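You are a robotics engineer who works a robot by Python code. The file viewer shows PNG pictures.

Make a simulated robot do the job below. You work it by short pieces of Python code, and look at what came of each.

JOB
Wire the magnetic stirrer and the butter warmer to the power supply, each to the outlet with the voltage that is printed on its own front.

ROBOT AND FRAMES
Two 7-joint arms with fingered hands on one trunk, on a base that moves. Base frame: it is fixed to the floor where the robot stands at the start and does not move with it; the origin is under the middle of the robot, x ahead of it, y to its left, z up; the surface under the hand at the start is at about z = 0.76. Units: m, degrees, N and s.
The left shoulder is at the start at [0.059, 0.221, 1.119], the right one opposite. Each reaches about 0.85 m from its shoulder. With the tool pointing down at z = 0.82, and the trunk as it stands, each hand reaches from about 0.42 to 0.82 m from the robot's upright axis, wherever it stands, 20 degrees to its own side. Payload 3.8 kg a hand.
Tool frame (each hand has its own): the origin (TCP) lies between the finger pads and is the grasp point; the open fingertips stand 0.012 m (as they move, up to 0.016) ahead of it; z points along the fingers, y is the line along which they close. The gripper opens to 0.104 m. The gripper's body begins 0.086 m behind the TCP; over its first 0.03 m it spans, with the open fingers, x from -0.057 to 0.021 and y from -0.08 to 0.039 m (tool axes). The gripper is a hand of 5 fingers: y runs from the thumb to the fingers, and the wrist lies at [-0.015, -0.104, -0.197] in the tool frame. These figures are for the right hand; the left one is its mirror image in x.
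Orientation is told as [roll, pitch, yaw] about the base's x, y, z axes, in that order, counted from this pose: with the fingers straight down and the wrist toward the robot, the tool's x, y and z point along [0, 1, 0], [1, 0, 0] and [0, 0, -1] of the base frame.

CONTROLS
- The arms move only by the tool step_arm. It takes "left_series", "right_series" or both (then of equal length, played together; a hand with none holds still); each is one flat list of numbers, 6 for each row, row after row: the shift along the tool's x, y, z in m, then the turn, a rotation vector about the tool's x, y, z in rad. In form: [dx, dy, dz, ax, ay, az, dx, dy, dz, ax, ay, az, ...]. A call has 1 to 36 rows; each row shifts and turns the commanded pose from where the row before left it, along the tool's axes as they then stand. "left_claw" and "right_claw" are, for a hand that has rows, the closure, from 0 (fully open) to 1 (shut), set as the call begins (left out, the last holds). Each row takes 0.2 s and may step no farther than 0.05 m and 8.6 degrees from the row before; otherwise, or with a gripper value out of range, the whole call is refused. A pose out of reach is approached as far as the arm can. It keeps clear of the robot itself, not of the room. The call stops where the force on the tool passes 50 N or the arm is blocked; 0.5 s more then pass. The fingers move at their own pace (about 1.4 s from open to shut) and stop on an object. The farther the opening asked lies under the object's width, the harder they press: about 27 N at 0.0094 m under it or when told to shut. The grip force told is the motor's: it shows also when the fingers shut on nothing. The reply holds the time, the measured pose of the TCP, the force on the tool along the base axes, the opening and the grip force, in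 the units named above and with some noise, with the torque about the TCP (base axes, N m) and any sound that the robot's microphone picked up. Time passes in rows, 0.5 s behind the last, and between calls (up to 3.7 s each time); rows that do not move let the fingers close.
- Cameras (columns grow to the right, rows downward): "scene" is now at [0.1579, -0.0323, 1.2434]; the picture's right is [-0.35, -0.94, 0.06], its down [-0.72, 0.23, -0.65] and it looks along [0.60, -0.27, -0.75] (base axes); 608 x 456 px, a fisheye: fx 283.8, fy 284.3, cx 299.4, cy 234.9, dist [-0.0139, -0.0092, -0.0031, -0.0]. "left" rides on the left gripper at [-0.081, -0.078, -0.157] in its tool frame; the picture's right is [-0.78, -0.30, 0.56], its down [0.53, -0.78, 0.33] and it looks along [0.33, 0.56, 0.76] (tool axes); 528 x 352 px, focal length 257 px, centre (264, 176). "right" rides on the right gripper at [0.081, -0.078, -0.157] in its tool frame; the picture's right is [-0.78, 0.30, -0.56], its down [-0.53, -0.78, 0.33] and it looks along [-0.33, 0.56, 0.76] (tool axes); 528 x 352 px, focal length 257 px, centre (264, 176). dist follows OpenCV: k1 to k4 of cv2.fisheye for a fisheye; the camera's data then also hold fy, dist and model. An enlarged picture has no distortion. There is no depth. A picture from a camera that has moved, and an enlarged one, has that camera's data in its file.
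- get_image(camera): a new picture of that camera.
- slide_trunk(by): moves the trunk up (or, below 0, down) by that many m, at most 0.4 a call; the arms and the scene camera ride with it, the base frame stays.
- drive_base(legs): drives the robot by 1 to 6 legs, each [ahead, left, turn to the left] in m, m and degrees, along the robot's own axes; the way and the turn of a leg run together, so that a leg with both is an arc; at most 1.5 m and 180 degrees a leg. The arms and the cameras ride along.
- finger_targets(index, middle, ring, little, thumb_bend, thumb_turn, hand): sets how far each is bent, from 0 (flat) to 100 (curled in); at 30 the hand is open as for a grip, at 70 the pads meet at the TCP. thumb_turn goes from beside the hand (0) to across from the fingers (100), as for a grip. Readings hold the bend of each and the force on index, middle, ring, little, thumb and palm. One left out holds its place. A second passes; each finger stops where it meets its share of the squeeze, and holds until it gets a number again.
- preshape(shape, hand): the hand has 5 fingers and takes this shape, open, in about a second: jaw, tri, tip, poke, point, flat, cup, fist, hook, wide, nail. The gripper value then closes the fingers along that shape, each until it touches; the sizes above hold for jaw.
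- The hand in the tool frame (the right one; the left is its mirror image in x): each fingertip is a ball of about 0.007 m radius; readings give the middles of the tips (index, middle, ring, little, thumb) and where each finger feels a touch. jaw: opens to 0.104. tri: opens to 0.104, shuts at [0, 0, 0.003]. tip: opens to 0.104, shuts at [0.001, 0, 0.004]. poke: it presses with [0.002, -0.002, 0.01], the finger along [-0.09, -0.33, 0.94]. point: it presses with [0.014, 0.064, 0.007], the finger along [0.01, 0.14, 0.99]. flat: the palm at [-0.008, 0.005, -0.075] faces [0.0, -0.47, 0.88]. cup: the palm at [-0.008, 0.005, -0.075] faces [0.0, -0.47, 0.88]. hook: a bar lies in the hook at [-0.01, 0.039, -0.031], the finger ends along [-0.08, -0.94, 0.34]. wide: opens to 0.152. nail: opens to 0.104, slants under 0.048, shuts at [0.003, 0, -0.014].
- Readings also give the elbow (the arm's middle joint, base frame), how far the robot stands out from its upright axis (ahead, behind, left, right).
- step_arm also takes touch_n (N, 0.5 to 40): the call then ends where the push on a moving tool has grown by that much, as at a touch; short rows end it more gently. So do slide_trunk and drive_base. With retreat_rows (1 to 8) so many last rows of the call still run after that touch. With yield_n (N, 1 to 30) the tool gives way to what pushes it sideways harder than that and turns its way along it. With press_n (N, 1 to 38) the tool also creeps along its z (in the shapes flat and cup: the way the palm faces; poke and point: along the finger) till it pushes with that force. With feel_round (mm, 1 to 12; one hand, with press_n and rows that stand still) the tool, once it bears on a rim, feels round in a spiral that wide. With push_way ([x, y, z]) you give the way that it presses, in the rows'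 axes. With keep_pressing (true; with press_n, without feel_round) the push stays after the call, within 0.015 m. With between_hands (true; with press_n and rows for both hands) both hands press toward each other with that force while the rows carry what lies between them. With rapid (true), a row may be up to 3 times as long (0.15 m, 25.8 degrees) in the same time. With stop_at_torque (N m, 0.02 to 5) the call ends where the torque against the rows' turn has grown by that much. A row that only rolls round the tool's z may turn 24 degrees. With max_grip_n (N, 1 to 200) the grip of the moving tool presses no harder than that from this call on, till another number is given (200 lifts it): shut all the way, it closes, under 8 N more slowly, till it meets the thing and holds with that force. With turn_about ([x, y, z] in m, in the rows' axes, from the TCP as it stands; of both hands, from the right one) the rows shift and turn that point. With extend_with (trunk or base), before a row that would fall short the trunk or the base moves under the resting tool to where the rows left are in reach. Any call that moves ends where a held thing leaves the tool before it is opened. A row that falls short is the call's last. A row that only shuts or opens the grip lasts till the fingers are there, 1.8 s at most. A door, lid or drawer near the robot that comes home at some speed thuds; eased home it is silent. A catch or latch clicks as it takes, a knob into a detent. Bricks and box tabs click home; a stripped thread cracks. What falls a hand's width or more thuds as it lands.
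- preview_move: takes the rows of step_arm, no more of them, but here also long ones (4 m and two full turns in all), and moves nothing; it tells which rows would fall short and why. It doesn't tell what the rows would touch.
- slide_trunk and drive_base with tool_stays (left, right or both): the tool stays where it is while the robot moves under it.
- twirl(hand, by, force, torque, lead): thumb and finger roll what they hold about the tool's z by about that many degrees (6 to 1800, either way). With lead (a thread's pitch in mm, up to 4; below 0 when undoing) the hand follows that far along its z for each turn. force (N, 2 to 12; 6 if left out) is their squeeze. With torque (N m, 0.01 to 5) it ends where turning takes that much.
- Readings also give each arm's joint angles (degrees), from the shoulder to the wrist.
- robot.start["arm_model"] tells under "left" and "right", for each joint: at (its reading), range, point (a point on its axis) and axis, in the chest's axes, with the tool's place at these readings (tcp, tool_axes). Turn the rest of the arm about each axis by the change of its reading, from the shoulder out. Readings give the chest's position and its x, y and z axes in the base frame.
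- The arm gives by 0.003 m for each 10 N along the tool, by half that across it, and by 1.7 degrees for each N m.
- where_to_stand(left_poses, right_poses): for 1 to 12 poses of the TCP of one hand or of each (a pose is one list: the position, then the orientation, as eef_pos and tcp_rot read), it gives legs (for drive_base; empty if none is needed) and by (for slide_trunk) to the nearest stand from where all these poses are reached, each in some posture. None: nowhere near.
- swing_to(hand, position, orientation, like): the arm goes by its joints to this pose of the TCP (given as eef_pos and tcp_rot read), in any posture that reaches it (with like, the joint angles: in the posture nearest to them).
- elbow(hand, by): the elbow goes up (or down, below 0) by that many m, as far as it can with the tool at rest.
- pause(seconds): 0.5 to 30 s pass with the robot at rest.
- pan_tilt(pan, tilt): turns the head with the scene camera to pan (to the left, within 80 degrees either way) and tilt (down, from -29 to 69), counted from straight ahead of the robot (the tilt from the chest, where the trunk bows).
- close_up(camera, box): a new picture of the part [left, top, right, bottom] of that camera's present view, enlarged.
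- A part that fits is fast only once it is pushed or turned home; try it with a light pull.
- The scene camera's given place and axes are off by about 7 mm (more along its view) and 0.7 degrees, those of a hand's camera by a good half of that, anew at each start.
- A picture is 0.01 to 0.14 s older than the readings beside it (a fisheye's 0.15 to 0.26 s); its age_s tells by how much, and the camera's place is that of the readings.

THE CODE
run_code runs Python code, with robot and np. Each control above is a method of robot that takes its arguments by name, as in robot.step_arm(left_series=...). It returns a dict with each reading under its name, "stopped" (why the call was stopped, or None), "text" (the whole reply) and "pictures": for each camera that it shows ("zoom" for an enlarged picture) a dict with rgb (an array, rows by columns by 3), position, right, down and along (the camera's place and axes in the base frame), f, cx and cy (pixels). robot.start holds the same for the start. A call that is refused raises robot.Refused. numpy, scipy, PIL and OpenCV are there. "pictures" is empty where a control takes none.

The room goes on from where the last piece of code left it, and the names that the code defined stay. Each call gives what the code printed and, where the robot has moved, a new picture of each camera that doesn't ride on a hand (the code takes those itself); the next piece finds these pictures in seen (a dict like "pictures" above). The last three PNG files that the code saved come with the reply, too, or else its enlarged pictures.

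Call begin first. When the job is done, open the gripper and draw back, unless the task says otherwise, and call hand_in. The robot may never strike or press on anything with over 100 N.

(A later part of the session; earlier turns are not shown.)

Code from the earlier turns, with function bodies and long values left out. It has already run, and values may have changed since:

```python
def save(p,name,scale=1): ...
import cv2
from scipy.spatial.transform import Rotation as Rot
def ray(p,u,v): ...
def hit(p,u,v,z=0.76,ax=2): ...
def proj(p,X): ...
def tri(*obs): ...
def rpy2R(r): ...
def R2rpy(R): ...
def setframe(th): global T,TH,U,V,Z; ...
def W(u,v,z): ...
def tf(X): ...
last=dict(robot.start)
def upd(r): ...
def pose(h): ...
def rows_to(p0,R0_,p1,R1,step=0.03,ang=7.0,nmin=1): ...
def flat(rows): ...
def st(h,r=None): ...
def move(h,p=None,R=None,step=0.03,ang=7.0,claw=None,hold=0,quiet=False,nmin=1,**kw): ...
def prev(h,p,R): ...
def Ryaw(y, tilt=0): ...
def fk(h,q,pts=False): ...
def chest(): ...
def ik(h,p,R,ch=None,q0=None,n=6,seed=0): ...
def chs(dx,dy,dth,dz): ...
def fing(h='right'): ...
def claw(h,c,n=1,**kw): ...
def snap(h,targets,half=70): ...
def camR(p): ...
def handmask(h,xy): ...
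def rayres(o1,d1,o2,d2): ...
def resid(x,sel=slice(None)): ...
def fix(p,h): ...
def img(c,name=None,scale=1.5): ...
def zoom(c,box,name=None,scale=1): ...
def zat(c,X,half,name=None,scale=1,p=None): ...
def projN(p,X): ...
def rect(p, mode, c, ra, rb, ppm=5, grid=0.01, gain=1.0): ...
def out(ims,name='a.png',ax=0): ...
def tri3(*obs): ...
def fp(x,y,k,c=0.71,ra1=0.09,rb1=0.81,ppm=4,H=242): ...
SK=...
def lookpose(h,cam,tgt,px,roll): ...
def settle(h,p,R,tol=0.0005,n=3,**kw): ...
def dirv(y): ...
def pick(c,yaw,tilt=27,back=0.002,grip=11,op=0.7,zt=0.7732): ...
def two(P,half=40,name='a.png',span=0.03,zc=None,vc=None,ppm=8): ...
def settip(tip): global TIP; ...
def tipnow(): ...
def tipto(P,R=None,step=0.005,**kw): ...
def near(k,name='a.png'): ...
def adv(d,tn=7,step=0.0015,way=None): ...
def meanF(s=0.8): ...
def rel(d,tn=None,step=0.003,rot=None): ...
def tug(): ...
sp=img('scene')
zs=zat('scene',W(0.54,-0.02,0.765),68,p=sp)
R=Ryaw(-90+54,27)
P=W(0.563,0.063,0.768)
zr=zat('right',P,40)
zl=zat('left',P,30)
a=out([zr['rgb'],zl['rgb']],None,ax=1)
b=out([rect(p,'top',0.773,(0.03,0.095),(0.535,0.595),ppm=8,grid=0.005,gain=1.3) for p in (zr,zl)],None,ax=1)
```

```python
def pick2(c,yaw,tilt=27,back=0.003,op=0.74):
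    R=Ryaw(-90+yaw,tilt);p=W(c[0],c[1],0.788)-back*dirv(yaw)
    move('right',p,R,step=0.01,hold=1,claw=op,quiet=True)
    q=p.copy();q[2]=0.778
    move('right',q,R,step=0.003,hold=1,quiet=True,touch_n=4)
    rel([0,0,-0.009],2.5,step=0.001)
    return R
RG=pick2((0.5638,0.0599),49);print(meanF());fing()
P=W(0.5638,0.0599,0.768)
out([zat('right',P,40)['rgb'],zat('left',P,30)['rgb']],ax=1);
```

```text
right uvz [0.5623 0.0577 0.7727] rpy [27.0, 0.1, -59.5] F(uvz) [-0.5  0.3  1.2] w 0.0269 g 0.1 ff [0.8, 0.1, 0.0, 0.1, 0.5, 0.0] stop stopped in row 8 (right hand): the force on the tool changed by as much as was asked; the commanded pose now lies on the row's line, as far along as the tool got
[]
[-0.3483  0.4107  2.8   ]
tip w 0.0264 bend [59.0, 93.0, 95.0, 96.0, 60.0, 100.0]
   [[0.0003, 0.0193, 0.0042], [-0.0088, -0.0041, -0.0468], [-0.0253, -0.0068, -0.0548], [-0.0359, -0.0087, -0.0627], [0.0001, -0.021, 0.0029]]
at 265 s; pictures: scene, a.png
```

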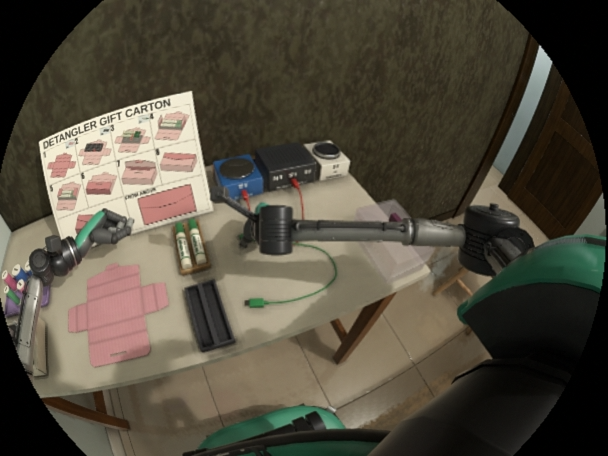

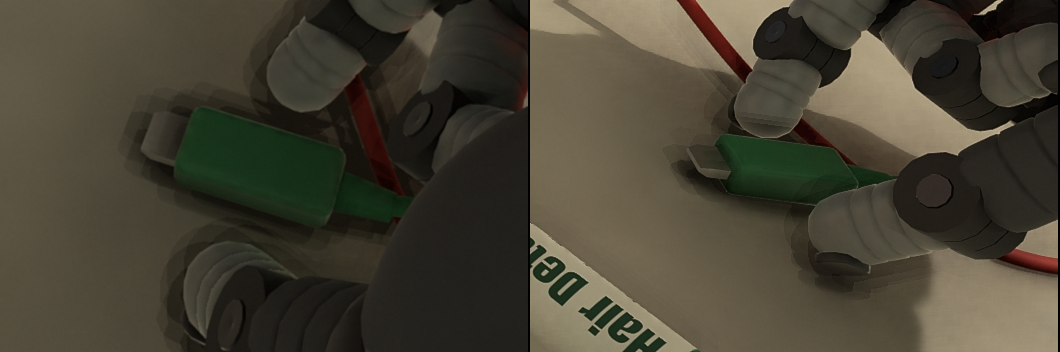

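```python
claw('right',1.0,n=6,max_grip_n=9);st('right');fing()
i1=out([zat('right',P,40)['rgb'],zat('left',P,30)['rgb']],None,ax=1)
r=rel([0,0,0.008],step=0.002);fing()
P2=P+0.007*Z
i2=out([zat('right',P2,40)['rgb'],zat('left',P2,30)['rgb']],None,ax=1)
out([i1,i2]);
```

```text
right uvz [0.5626 0.0578 0.7726] rpy [27.0, 0.2, -59.5] F(uvz) [0.6 0.  0.6] w 0.01 g 3.9 ff [4.4, 0.0, 0.1, 0.1, 5.0, 0.0] stop None
tip w 0.01 bend [66.0, 98.0, 100.0, 100.0, 66.0, 100.0]
   [[0.0013, 0.0113, 0.003], [-0.0083, -0.0041, -0.0535], [-0.025, -0.0059, -0.0622], [-0.0362, -0.0069, -0.068], [0.0006, -0.0135, 0.0027]]
right uvz [0.5604 0.0586 0.7794] rpy [27.0, 0.1, -59.5] F(uvz) [-0.1 -0.   0.4] w 0.01 g 4.1 ff [4.3, 0.0, 0.0, 0.0, 4.2, 0.0] stop None
[]
tip w 0.01 bend [66.0, 98.0, 100.0, 100.0, 66.0, 100.0]
   [[0.0013, 0.0113, 0.003], [-0.0076, -0.0042, -0.0553], [-0.0248, -0.0052, -0.0629], [-0.0354, -0.0059, -0.0684], [0.0002, -0.0132, 0.0029]]
at 268 s; pictures: scene, a.png
```

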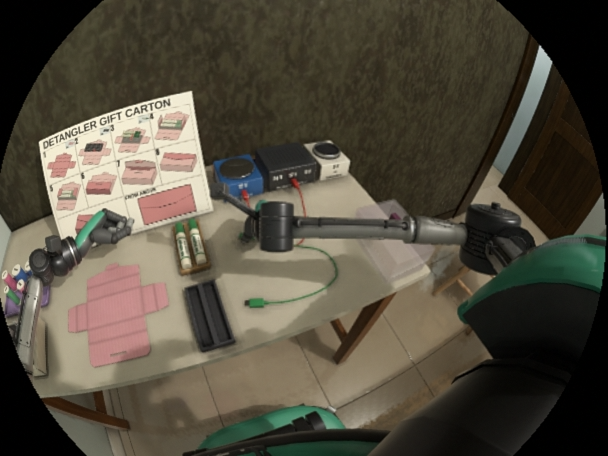

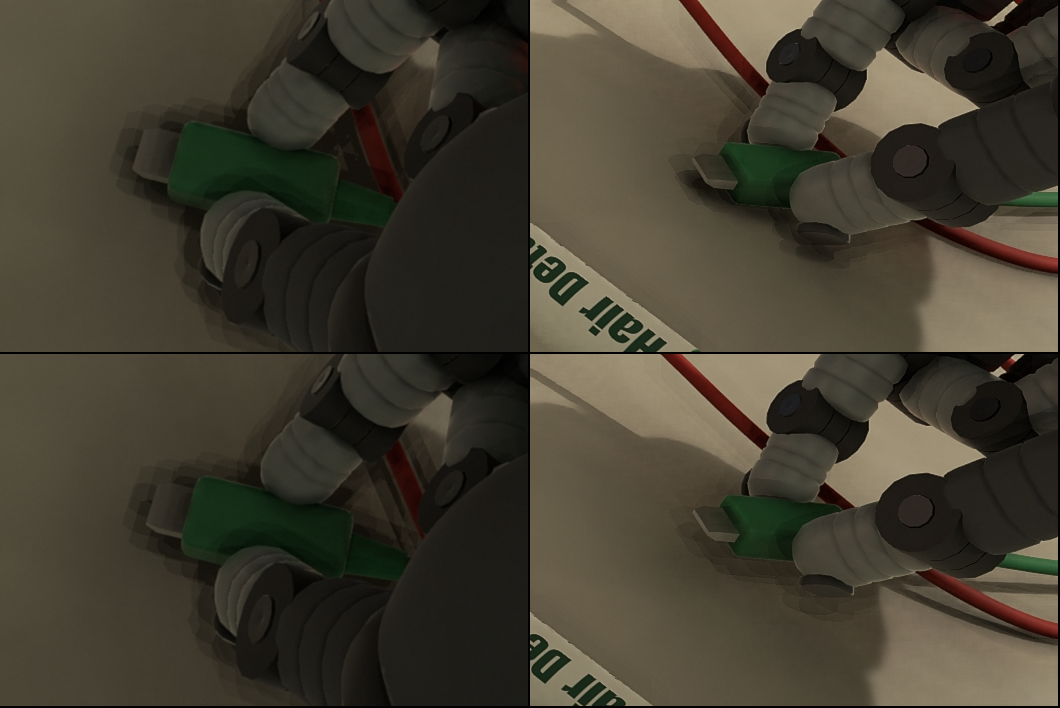

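```python
r=claw('right',1.0,n=5,max_grip_n=9.5);st('right');fing();print(r['text'][-300:])
i2=out([zat('right',P2,30)['rgb'],zat('left',P2,20)['rgb']],'a.png',ax=1)
```

```text
right uvz [0.5603 0.0587 0.7792] rpy [27.0, 0.1, -59.5] F(uvz) [-0.   0.6  0.4] w 0.01 g 4.6 ff [4.3, 0.0, 0.0, 0.0, 4.2, 0.0] stop None
tip w 0.01 bend [66.0, 98.0, 100.0, 100.0, 66.0, 100.0]
   [[0.0013, 0.0113, 0.003], [-0.0076, -0.0042, -0.0553], [-0.0248, -0.0052, -0.0629], [-0.0354, -0.0059, -0.0684], [0.0002, -0.0132, 0.0029]]
-360.0]
trunk travel left (down, up): [-0.202, 0.255]
robot x, y, heading: [0.0759, 0.1793, -18.6]
stands out: [0.633, 0.361, 0.444, 0.495]
chest position: [0.0984, 0.1728, 1.1283]
chest axes: [[0.9342, -0.3136, -0.1699], [0.3182, 0.948, 0.0], [0.1611, -0.0541, 0.9855]]
head pan, tilt: [-24.9, 39.9]
at 269 s; pictures: scene, a.png
```

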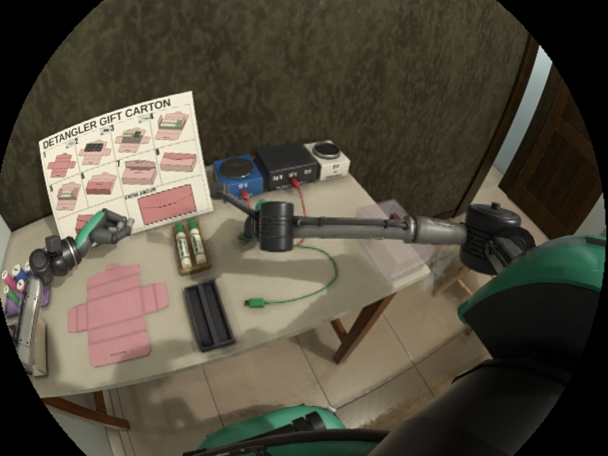

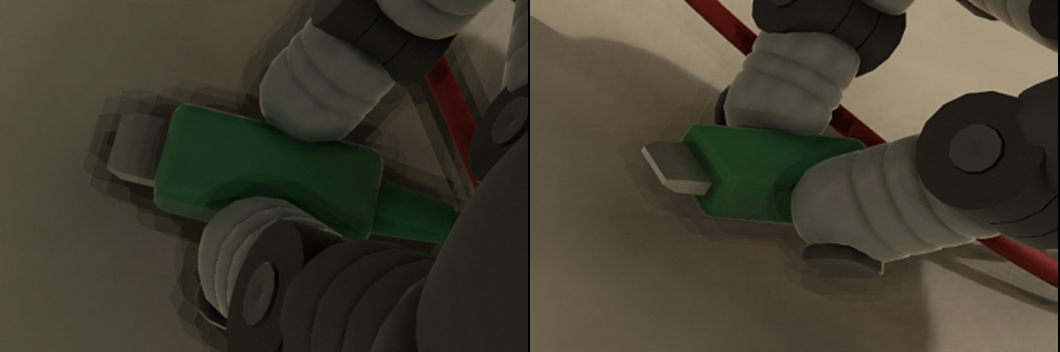

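```python
r=move('right',W(0.56,0.059,0.815),RG,step=0.006)
for P_,y in (((0.575,-0.03,0.825),30),((0.605,-0.13,0.825),10),((0.63,-0.25,0.815),-3)):
    r=move('right',W(*P_),Ryaw(-90+y,27),step=0.01,ang=3)
    if r['stopped'] or last['right_width']<0.006: break
fing();print(last['right_joint angles'],tf(last['right_elbow']))
sp=img('scene');zs=zat('scene',W(0.54,-0.08,0.765),75,p=sp)
out([zs['rgb'],img('left')['rgb']],ax=1);
```

```text
right uvz [0.5604 0.0581 0.8156] rpy [27.0, 0.2, -59.5] F(uvz) [ 0.4 -0.7 -0.5] w 0.01 g 4.3 ff [4.4, 0.0, 0.1, 0.0, 4.2, 0.1] stop None
right uvz [ 0.5746 -0.03    0.8246] rpy [27.0, -0.1, -78.5] F(uvz) [0.1 0.7 0. ] w 0.0099 g 4.6 ff [4.1, 0.1, 0.0, 0.0, 4.1, 0.0] stop None
right uvz [ 0.6066 -0.129   0.8276] rpy [27.2, 0.1, -98.5] F(uvz) [-0.2 -0.1 -0.2] w 0.0101 g 4.6 ff [4.0, 0.1, 0.0, 0.1, 3.9, 0.1] stop None
right uvz [ 0.6294 -0.2526  0.8124] rpy [26.8, 0.0, -111.6] F(uvz) [0.1 0.3 0.3] w 0.0084 g 4.0 ff [3.8, 0.1, 0.1, 0.0, 4.1, 0.1] stop None
tip w 0.0084 bend [66.0, 99.0, 100.0, 100.0, 66.0, 100.0]
   [[0.001, 0.0112, 0.0043], [-0.0073, -0.0034, -0.056], [-0.0248, -0.0052, -0.0629], [-0.0354, -0.0059, -0.0684], [0.0014, -0.013, 0.0027]]
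[64.0, 58.1, -64.9, 87.3, 27.3, -84.0, 133.6] [ 0.226  -0.2582  1.0282]
at 280 s; pictures: scene, a.png
```

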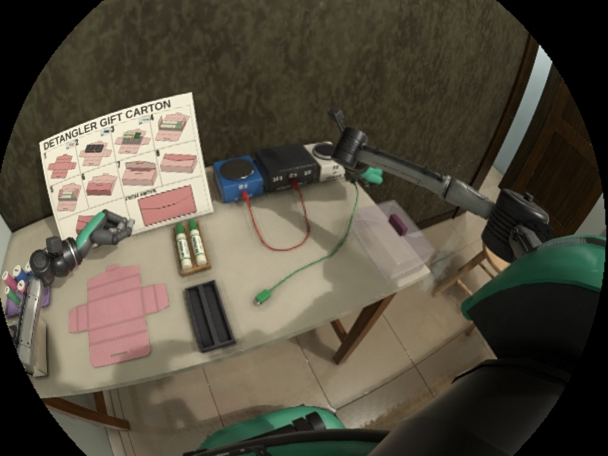

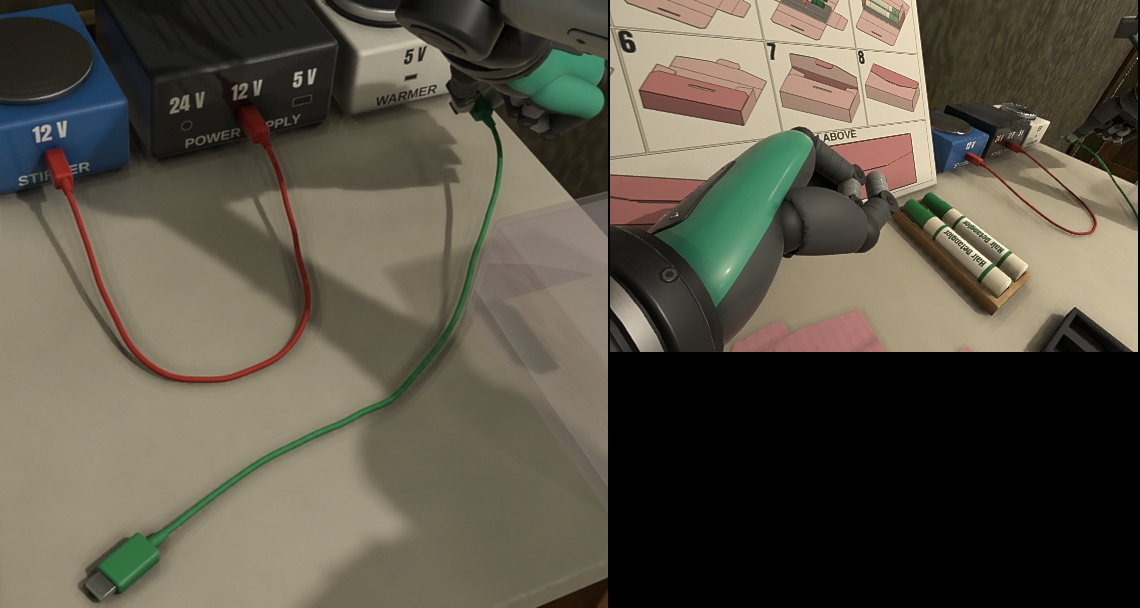

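```python
LOBS2=lookpose('left',(0.52,0.24,0.975),(0.675,-0.2,0.787),(390,140),-25);print(tf(LOBS2[0]))
t=prev('left',*LOBS2);print(t[:300])
if t.startswith('every') and tf(LOBS2[0])[2]>0.825: move('left',*LOBS2,step=0.02,ang=6);print(last['left_joint angles'],tf(last['left_elbow']))
RG=Ryaw(-93,27)
move('right',W(0.655,-0.241,0.795),RG,step=0.006,hold=1,touch_n=3)
zr,zl=two((0.665,-0.241,0.788),half=32)
```

```text
[0.6103 0.1422 0.8294]
every row is in reach
left fingertips at the last pose, as now bent (base frame): [[0.635, -0.018, 0.87], [0.641, -0.011, 0.858], [0.649, 0.0, 0.85], [0.657, 0.009, 0.844], [0.633, -0.064, 0.86]]
left uvz [0.6095 0.1419 0.8285] rpy [-48.5, -13.4, -37.2] F(uvz) [ 1.1 -0.2  0.3] w 0.096 g 0.0 ff [0.0, 0.0, 0.1, 0.0, 0.0, 0.0] stop None
[42.7, 18.6, -37.7, 81.1, 74.0, -40.1, 7.6] [0.2526 0.4885 0.9005]
right uvz [ 0.6532 -0.2409  0.7962] rpy [26.9, -0.1, -111.7] F(uvz) [ 0.7 -0.4  0.4] w 0.0079 g 4.5 ff [3.6, 0.0, 0.0, 0.0, 3.5, 0.1] stop None
at 284 s; pictures: scene, a.png
```

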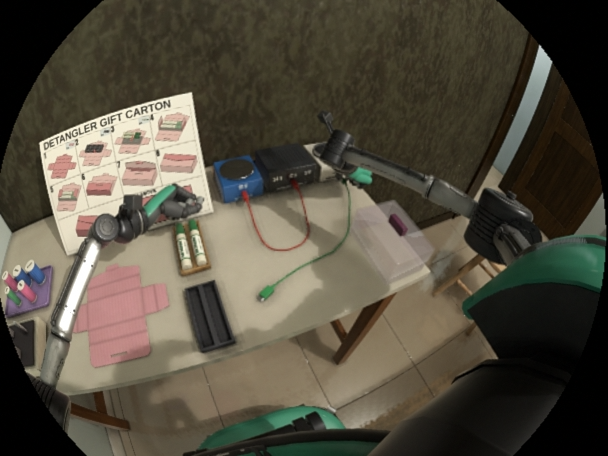

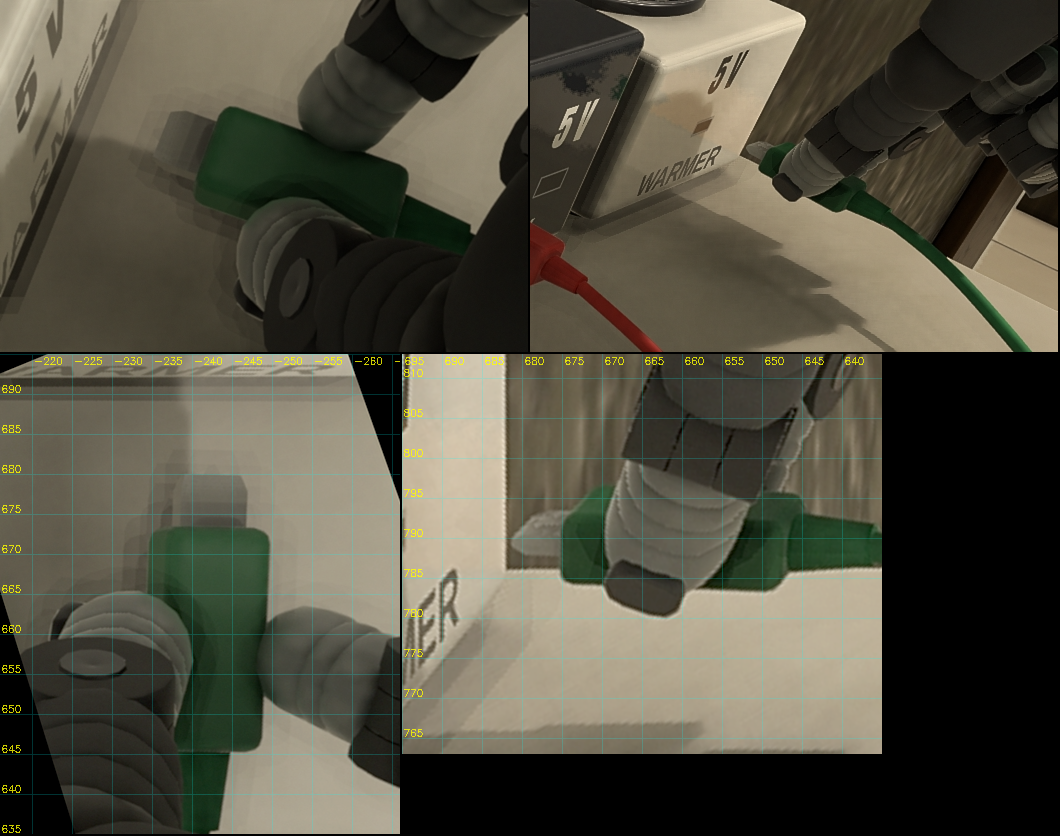

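```python
t_,e=tri3((zr,(0.6798,-0.2425,0.788)),(zl,(0.6800,-0.241,0.7905)));print(t_,e);settip(t_)
def rotuvz(ru=0,rv=0,rz=0): return Rot.from_rotvec(T@np.radians([ru,rv,rz])).as_matrix()
RG=rotuvz(ru=-4)@Ryaw(-91,25.7)
SK['warm']=np.array([0.6945,-0.2405,0.7895])
tipto(SK['warm']-[0.0045,0,0],RG,touch_n=2.5)
def near(k,name='a.png',hr=25,hl=22):
    s=SK[k];P=s-[0.008,0,0]
    zr=zat('right',W(*P),hr);zl=zat('left',W(*P),hl)
    g=lambda im:np.clip(255*(im/255.)**(1/1.4),0,255).astype(np.uint8)
    a=out([g(zr['rgb']),g(zl['rgb'])],None,ax=1)
    u0,v0,z0=np.round(P,3)
    b=out([rect(zr,'top',s[2],(v0-0.016,v0+0.016),(u0-0.022,u0+0.014),ppm=14,grid=0.005,gain=1.6),rect(zl,'side',s[1],(u0-0.025,u0+0.018),(z0-0.016,z0+0.016),ppm=14,grid=0.005,gain=1.4)],None,ax=1)
    out([a,b],name);return zr,zl
zr,zl=near('warm')
```

```text
[ 0.6798 -0.2414  0.7904] [0.3, 0.3]
TIP [ 0.0211 -0.001   0.0172]
right uvz [ 0.666  -0.2383  0.7965] rpy [26.2, -3.7, -109.1] F(uvz) [ 0.7 -0.3 -0.4] w 0.0083 g 4.9 ff [3.9, 0.0, 0.1, 0.0, 3.7, 0.0] stop None
  tip [ 0.6926 -0.238   0.7903]
at 285 s; pictures: scene, a.png
```

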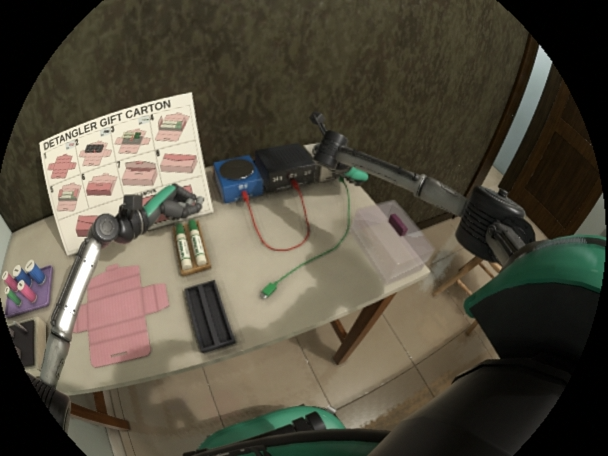

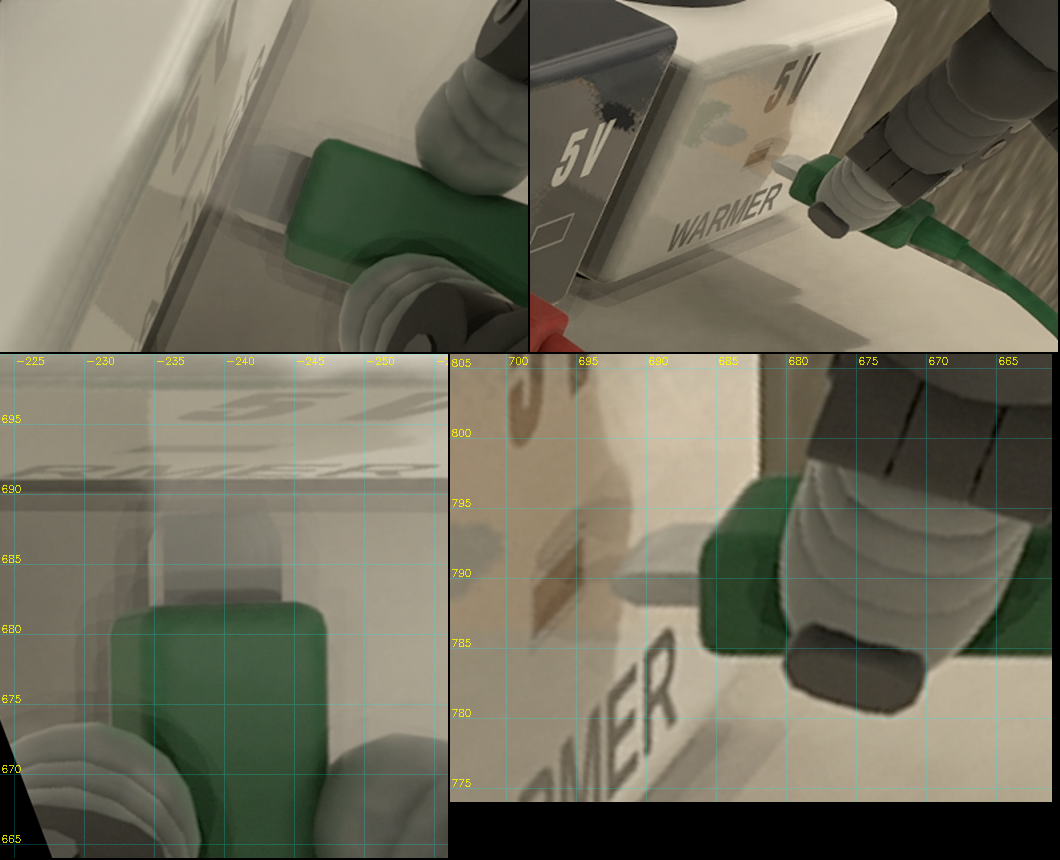

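```python
s=SK['warm']
s_,e1=tri3((zr,(0.6932,-0.2385,s[2])),(zl,(0.6963,s[1],0.7893)));t_,e2=tri3((zr,(0.6893,-0.2393,s[2])),(zl,(0.6912,s[1],0.791)))
print(s_,e1,t_,e2,s_-t_);settip(t_);SK['warm']=s_
rel(s_-t_-[0.002,0,0],2.5)
zr,zl=near('warm')
```

```text
[ 0.6941 -0.2375  0.7907] [1.1, 1.1] [ 0.6896 -0.2378  0.7922] [0.6, 0.6] [ 0.0045  0.0002 -0.0015]
TIP [ 0.0192 -0.001   0.0142]
right uvz [ 0.6672 -0.2393  0.7941] rpy [26.2, -3.7, -109.1] F(uvz) [-0.  -0.2  0.5] w 0.0085 g 4.1 ff [3.8, 0.1, 0.0, 0.1, 3.8, 0.1] stop None
[]
at 286 s; pictures: scene, a.png
```

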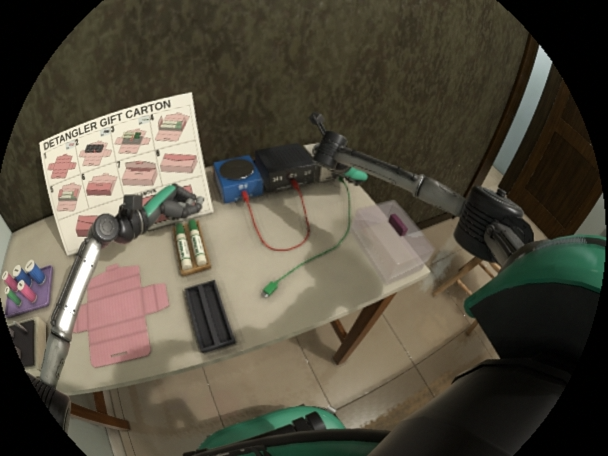

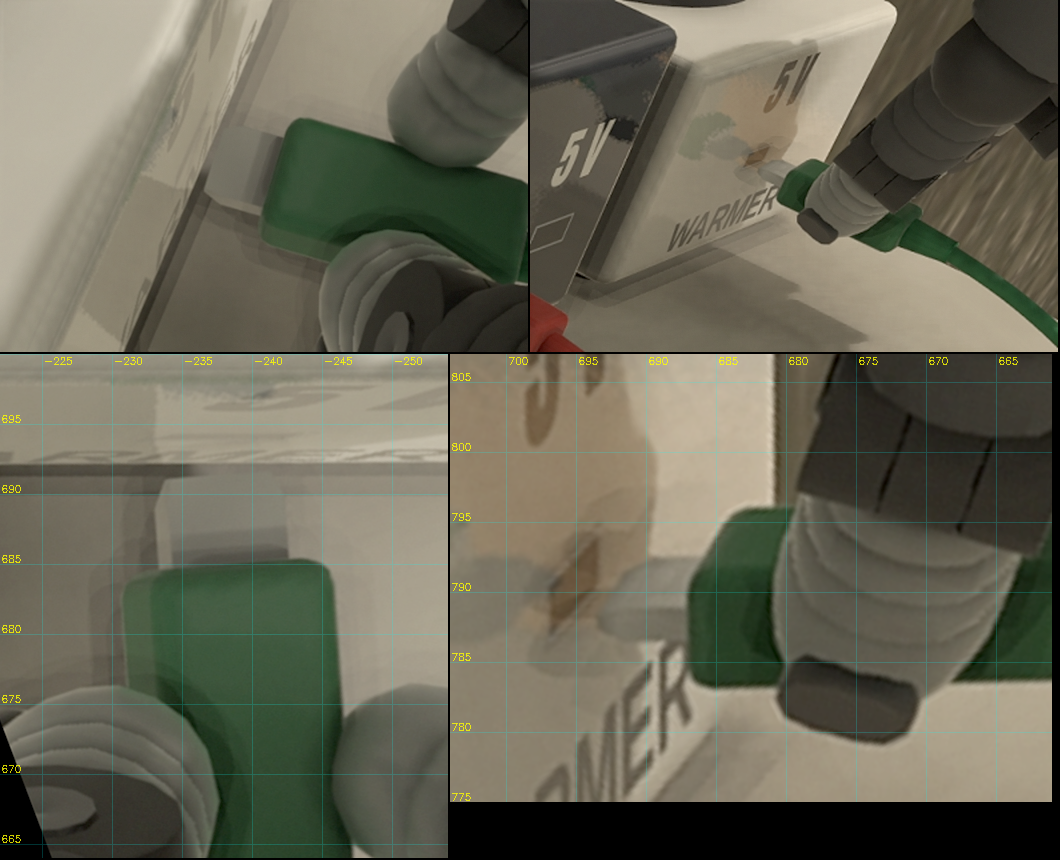

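```python
def reltip(d,rot=(0,0,0),n=2,tn=None):
    p,R=pose('right');d=T@np.array(d,float);rv=R.T@(T@np.radians(rot))
    row=list(R.T@d/n)+list(rv/n);kw={'touch_n':tn} if tn else {}
    r=upd(robot.step_arm(right_series=flat([row]*n+[[0]*6]*2),turn_about=[float(x) for x in TIP],**kw));st('right');return r
reltip([0.0007,0,0.0009],(0,0,-2.5))
zr,zl=near('warm','b.png')
r=adv(0.004,2.5,step=0.0007);print(meanF());fing()
zr,zl=near('warm')
```

```text
right uvz [ 0.6685 -0.2382  0.796 ] rpy [26.1, -4.0, -111.7] F(uvz) [1.  0.  0.1] w 0.0086 g 4.0 ff [3.7, 0.0, 0.0, 0.0, 3.8, 0.1] stop None
right uvz [ 0.6715 -0.2366  0.7947] rpy [26.1, -4.0, -111.7] F(uvz) [-1.2  1.2 -0.7] w 0.0087 g 6.9 ff [5.7, 0.0, 0.0, 0.1, 5.7, 0.0] stop stopped in row 8 (right hand): the force on the tool changed by as much as was asked; the commanded pose now lies on the row's line, as far along as the tool got
  tip [ 0.695  -0.2372  0.7903] []
[-0.5694  0.1258 -0.1   ]
tip w 0.0096 bend [66.0, 100.0, 100.0, 100.0, 65.0, 100.0]
   [[0.0013, 0.0106, 0.0039], [-0.0086, -0.0027, -0.0572], [-0.025, -0.005, -0.063], [-0.0373, -0.0055, -0.0695], [-0.0003, -0.013, 0.0021]]
at 290 s; pictures: scene, b.png, a.png
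```

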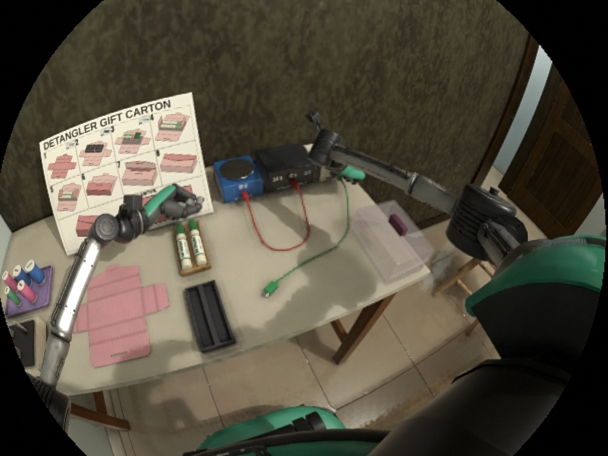

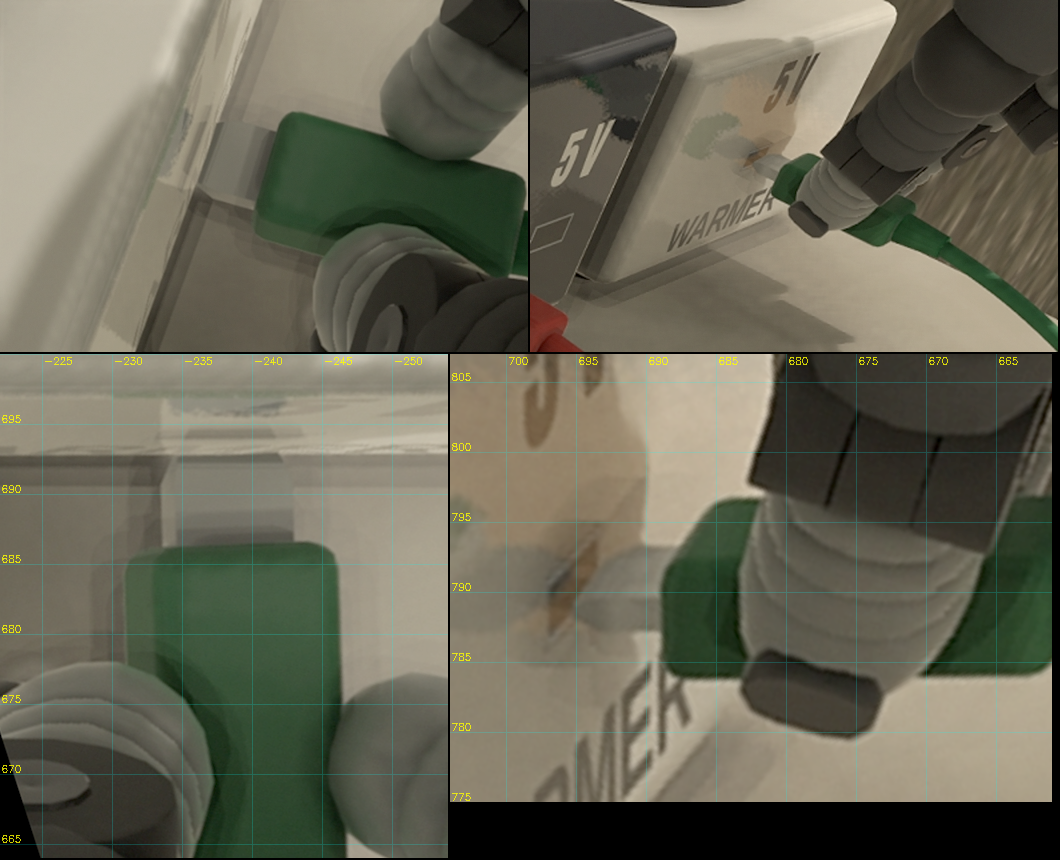

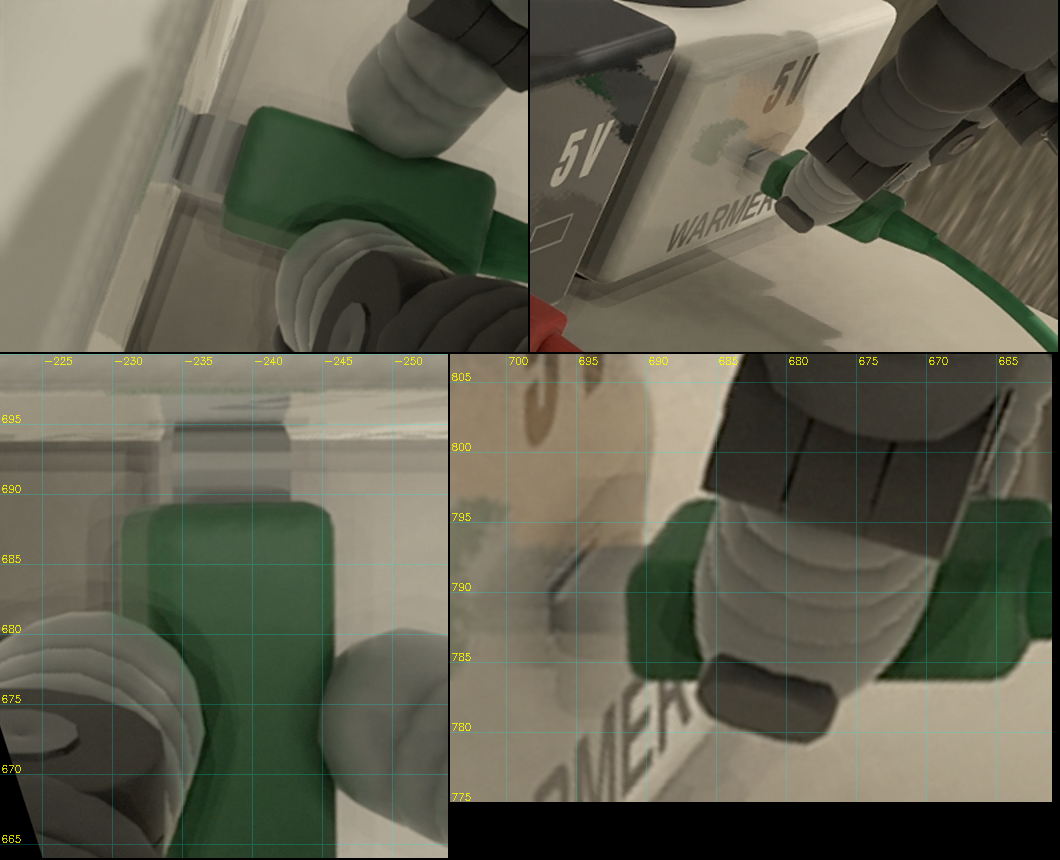

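```python
r=adv(0.007,6,step=0.0008);print(meanF());fing()
zr,zl=near('warm')
```

```text
right uvz [ 0.6749 -0.2373  0.7956] rpy [25.9, -4.0, -111.7] F(uvz) [-4.   0.   1.1] w 0.0086 g 9.3 ff [8.5, 0.0, 0.0, 0.0, 8.2, 0.0] stop stopped in row 9 (right hand): the force on the tool changed by as much as was asked; the commanded pose now lies on the row's line, as far along as the tool got
  tip [ 0.6984 -0.2379  0.7911] []
[-4.7748 -0.2268  1.2   ]
tip w 0.0086 bend [67.0, 100.0, 100.0, 100.0, 67.0, 100.0]
   [[0.0013, 0.0106, 0.0039], [-0.0099, -0.0026, -0.0593], [-0.0252, -0.0035, -0.0654], [-0.0369, -0.0057, -0.0698], [0.0002, -0.0132, 0.0036]]
at 293 s; pictures: scene, a.png
```

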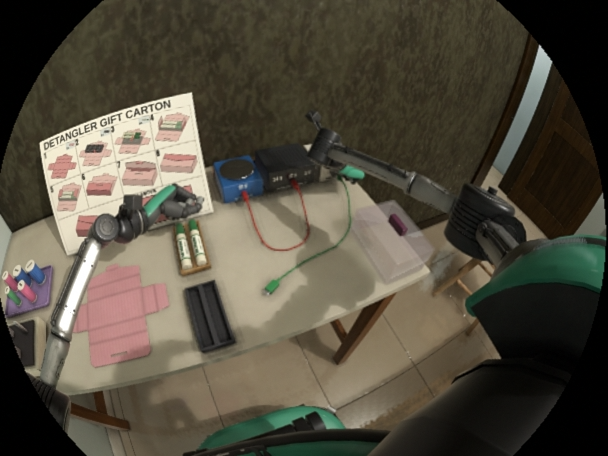

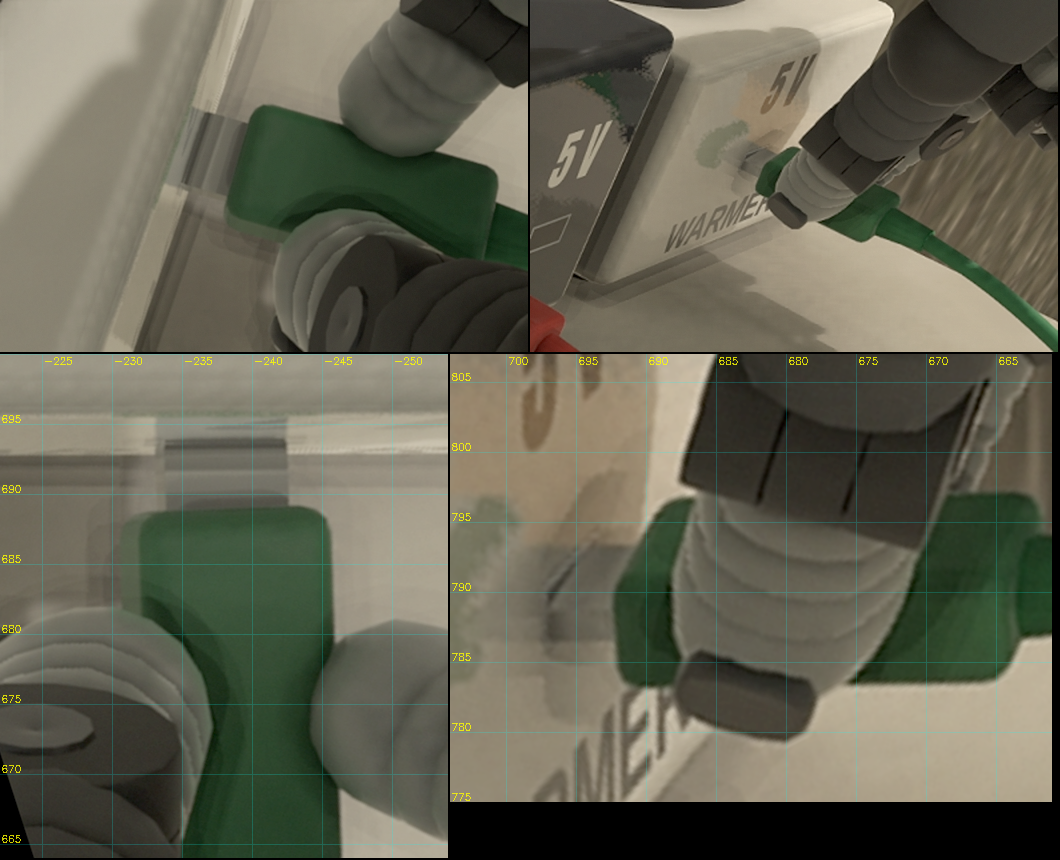

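```python
reltip([0,0,-0.0003],(2,0,0))
claw('right',1.0,n=3,max_grip_n=13);st('right');fing()
r=adv(0.007,7,step=0.0008);print(meanF());fing()
zr,zl=near('warm')
```

```text
right uvz [ 0.6762 -0.2393  0.7947] rpy [25.9, -2.1, -111.8] F(uvz) [0.  0.5 0.9] w 0.0 g 4.5 ff [0.1, 0.0, 0.1, 0.1, 0.0, 0.0] stop stopped in row 4 (right hand): the held thing left the tool; the commanded pose is now the measured one
right uvz [ 0.6759 -0.2395  0.7947] rpy [25.9, -2.1, -111.8] F(uvz) [-0.3 -0.5  0.3] w 0.0 g 10.4 ff [0.1, 0.1, 0.0, 0.0, 0.0, 0.0] stop None
tip w 0.0 bend [68.0, 96.0, 98.0, 99.0, 70.0, 100.0]
   [[0.0028, 0.0037, 0.0033], [-0.0087, -0.0048, -0.0514], [-0.0242, -0.0064, -0.0594], [-0.0362, -0.0082, -0.0665], [-0.0001, -0.0082, 0.0039]]
right uvz [ 0.6821 -0.2391  0.7966] rpy [25.9, -2.1, -111.8] F(uvz) [-0.4 -0.8  2.3] w 0.0 g 6.3 ff [0.0, 0.1, 0.0, 0.1, 0.0, 0.1] stop None
  tip [ 0.7057 -0.2396  0.7922] []
[-1.0446  0.9159  2.3   ]
tip w 0.0 bend [70.0, 95.0, 97.0, 98.0, 70.0, 100.0]
   [[0.0013, 0.0023, 0.0039], [-0.0095, -0.0037, -0.0498], [-0.0246, -0.0073, -0.0591], [-0.0358, -0.0077, -0.0648], [-0.0021, -0.0077, 0.0029]]
at 300 s; pictures: scene, a.png
```

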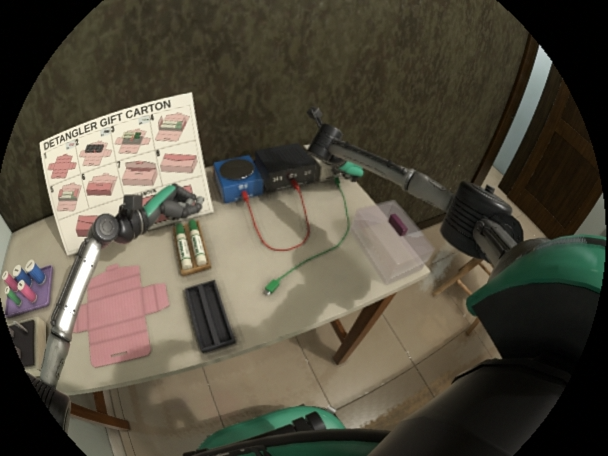

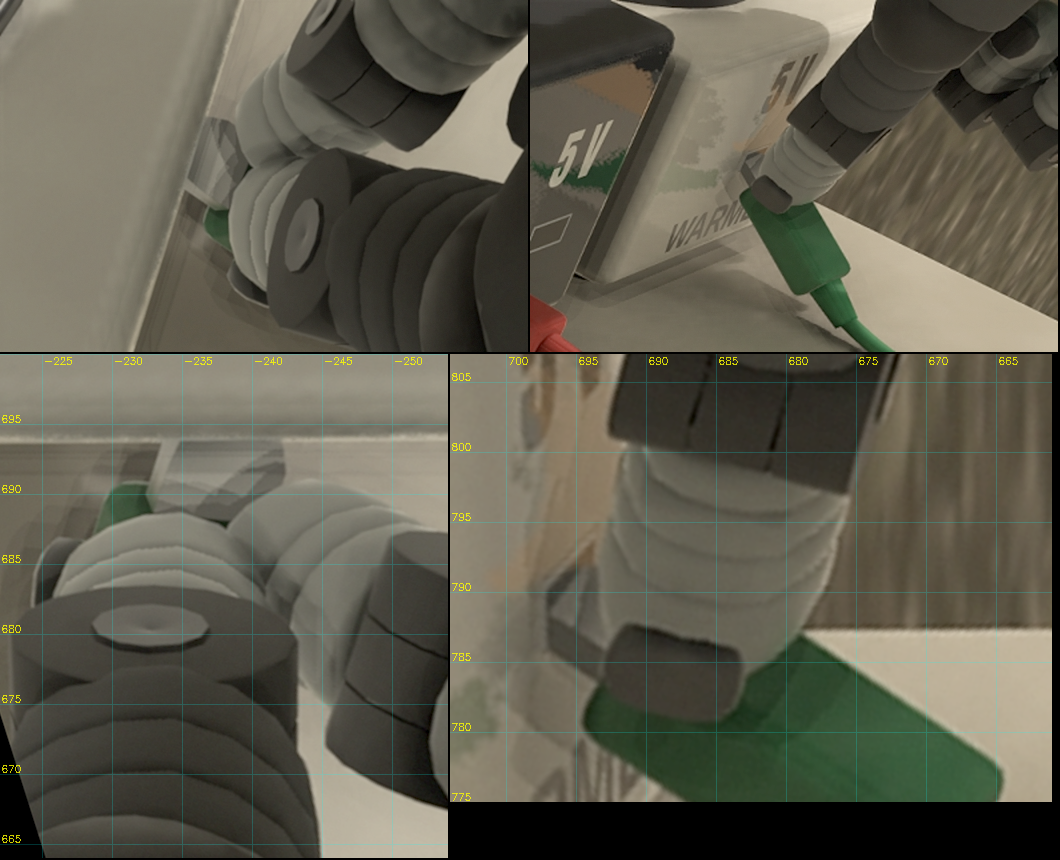

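```python
rel([-0.006,0,0.008],step=0.002)
rel([-0.02,0,0.015],step=0.005)
claw('right',0.7,n=3);fing()
P=W(0.675,-0.238,0.778)
zr=zat('right',P,40);zl=zat('left',P,30)
out([zr['rgb'],zl['rgb']],ax=1);
```

```text
right uvz [ 0.6776 -0.2396  0.8041] rpy [25.8, -2.1, -111.9] F(uvz) [-0.7  0.3 -0.3] w 0.0 g 13.0 ff [0.1, 0.0, 0.0, 0.0, 0.1, 0.0] stop None
[]
right uvz [ 0.6549 -0.2378  0.8205] rpy [25.9, -2.1, -111.9] F(uvz) [-0.6  0.8 -0.6] w 0.0 g 12.7 ff [0.1, 0.0, 0.0, 0.0, 0.1, 0.0] stop None
[]
tip w 0.0309 bend [57.0, 93.0, 95.0, 96.0, 57.0, 100.0]
   [[0.0004, 0.0233, 0.0042], [-0.0091, -0.0036, -0.0475], [-0.0245, -0.0065, -0.0565], [-0.0368, -0.0073, -0.0627], [0.0004, -0.0235, 0.0029]]
at 305 s; pictures: scene, a.png
```

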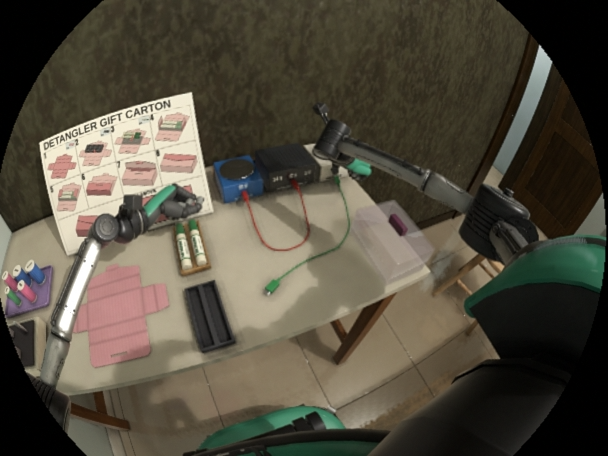

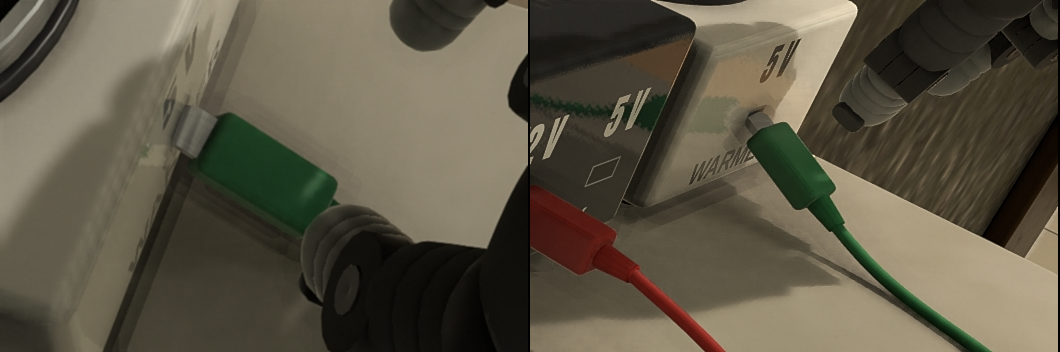

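```python
from scipy.optimize import minimize
def plugR(y,p,r): return T@Rot.from_euler('ZYX',[y,-p,r],degrees=True).as_matrix()
SPH=np.array([[np.cos(a)*np.cos(b),np.sin(a)*np.cos(b),np.sin(b)] for a in np.linspace(0,2*np.pi,12,endpoint=False) for b in np.linspace(-np.pi/2,np.pi/2,7)])
def boxpts(L,w,h,r=0.0015):
    C=np.array([[a*(L/2-r),b*(w/2-r),c*(h/2-r)] for a in(-1,1) for b in(-1,1) for c in(-1,1)])
    return (C[:,None]+r*SPH[None]).reshape(-1,3)
def hull(p,X): return cv2.convexHull((projN(p,X)-0.5).astype(np.float32))
def greenmask(p):
    a=p['rgb'].astype(float);return (a[...,1]>1.25*a[...,0]+3)&(a[...,1]>1.15*a[...,2])
def relpts(L):
    a=np.linspace(0,2*np.pi,12,endpoint=False)
    return np.vstack([np.c_[np.full(12,-L/2),0.0034*np.cos(a),0.0034*np.sin(a)],np.c_[np.full(12,-L/2-0.0105),0.0025*np.cos(a),0.0025*np.sin(a)]])
def render(p,x,dims,ss=8):
    R=plugR(*x[3:6]);c=W(*x[:3]);m=np.zeros(p['rgb'].shape[:2],np.uint8)
    for P in (boxpts(*dims),relpts(dims[0])):
        cv2.fillConvexPoly(m,np.round(hull(p,P@R.T+c)*16).astype(np.int32),255,cv2.LINE_AA,4)
    return m/255.
def fitplug(ps,x0,dims,free=False):
    Ms=[greenmask(p).astype(float) for p in ps]
    Ws=[cv2.dilate((render(p,x0,dims)>0).astype(np.uint8),np.ones((41,41),np.uint8)) for p in ps]
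    def cost(y):
        x=np.r_[np.array(x0[:3])+y[:3]*0.001,np.array(x0[3:])+y[3:6]*4];d=np.array(dims)+(y[6:9]*0.0005 if free else 0)
        return sum((abs(render(p,x,d)-M)*w).sum()/M.sum() for p,M,w in zip(ps,Ms,Ws))
    y=np.zeros(9 if free else 6)
    for k in range(3):
        y=minimize(cost,y,method='Nelder-Mead',options=dict(initial_simplex=np.vstack([y,y+np.eye(len(y))*(1.5 if k==0 else 0.6)]),maxfev=500,xatol=0.02,fatol=1e-4)).x
    return np.r_[np.array(x0[:3])+y[:3]*0.001,np.array(x0[3:])+y[3:6]*4],np.array(dims)+(y[6:9]*0.0005 if free else 0),cost(y)
def overlay(p,x,dims,s=1):
    im=np.ascontiguousarray(np.clip(255*(p['rgb']/255.)**(1/1.4),0,255).astype(np.uint8));m=(render(p,x,dims)>0.5).astype(np.uint8)
    cs,_=cv2.findContours(m,cv2.RETR_EXTERNAL,cv2.CHAIN_APPROX_NONE);cv2.drawContours(im,cs,-1,(255,255,0),1);return im
DC=(0.027,0.012,0.0085)
x,d,c=fitplug([zr,zl],[0.678,-0.235,0.780,-12,30,0],DC,free=True);print(x,d,c)
out([overlay(zr,x,d),overlay(zl,x,d)],ax=1);
```

```text
[ 0.6758 -0.2375  0.7805 -5.4196 24.0175  7.7449] [0.0241 0.0096 0.0103] 0.2803434016625439
at 305 s; pictures: a.png
```

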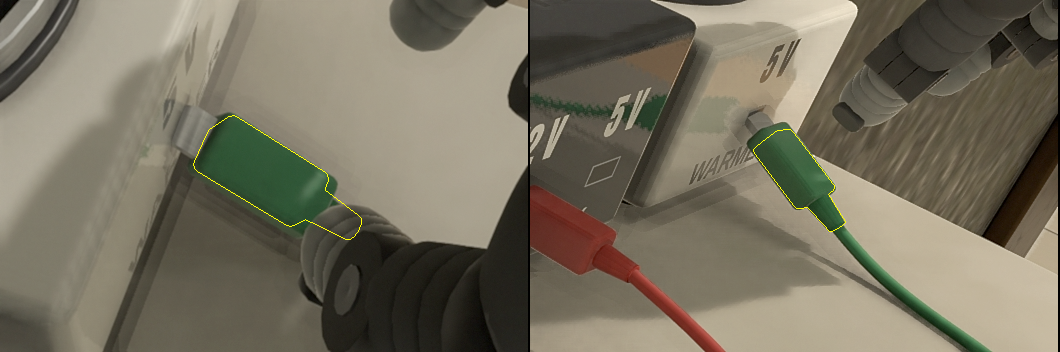

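```python
def fitplug(ps,x0,dims,free=False,occ=None):
    Ms=[greenmask(p).astype(float) for p in ps]
    Ws=[cv2.dilate((render(p,x0,dims)>0).astype(np.uint8),np.ones((41,41),np.uint8)).astype(float) for p in ps]
    if occ:
        for w,polys in zip(Ws,occ):
            for poly in polys: cv2.fillPoly(w,[np.array(poly,np.int32)],0)
    def un(y): return np.r_[np.array(x0[:3])+y[:3]*0.001,np.array(x0[3:])+y[3:6]*4],np.array(dims)+(y[7:10]*0.0005 if free else 0)
    def cost(y):
        x,d=un(y);c=0
        for k,(p,M,w) in enumerate(zip(ps,Ms,Ws)):
            xx=x.copy();xx[0]+=y[6]*0.001*k
            c+=(abs(render(p,xx,d)-M)*w).sum()/(M*w).sum()
        return c
    y=np.zeros(10 if free else 7)
    for k in range(4):
        y=minimize(cost,y,method='Nelder-Mead',options=dict(initial_simplex=np.vstack([y,y+np.eye(len(y))*(1.5 if k==0 else 0.6)]),maxfev=600,xatol=0.02,fatol=1e-4)).x
    x,d=un(y);x2=x.copy();x2[0]+=y[6]*0.001
    return x,d,cost(y),x2
R=Ryaw(-98,50);p=W(0.645,-0.236,0.812)
print(prev('right',p,R)[:200])
move('right',p,R,step=0.005,ang=4,hold=1,claw=0.66,touch_n=4);print(last['right_joint angles'],tf(last['right_elbow']))
zr=zat('right',P,34);zl=zat('left',P,24)
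x,d,c,x2=fitplug([zr,zl],[0.676,-0.2365,0.7805,-8,27,0],DC,free=True);print(x,d,c,x2)
out([overlay(zr,x,d),overlay(zl,x2,d)],ax=1);
```

```text
every row is in reach
right fingertips at the last pose, as now bent (base frame): [[0.53, -0.451, 0.808], [0.502, -0.407, 0.833], [0.488, -0.397, 0.827], [0.478, -0.391, 0.822], [0.55, -0.41, 0.808]]
right uvz [ 0.6468 -0.2367  0.8112] rpy [50.0, 0.2, -116.2] F(uvz) [ 0.  -0.1 -0.1] w 0.0343 g 0.1 ff [0.0, 0.1, 0.0, 0.1, 0.1, 0.1] stop None
[55.3, 56.8, -64.6, 91.4, 6.4, -78.6, 160.8] [ 0.2158 -0.2572  1.0065]
[ 0.6753 -0.2363  0.7815 -6.3927 23.5119 -3.6536] [0.0268 0.0113 0.0088] 0.1875745522057104 [ 0.6766 -0.2363  0.7815 -6.3927 23.5119 -3.6536]
at 307 s; pictures: scene, a.png
```

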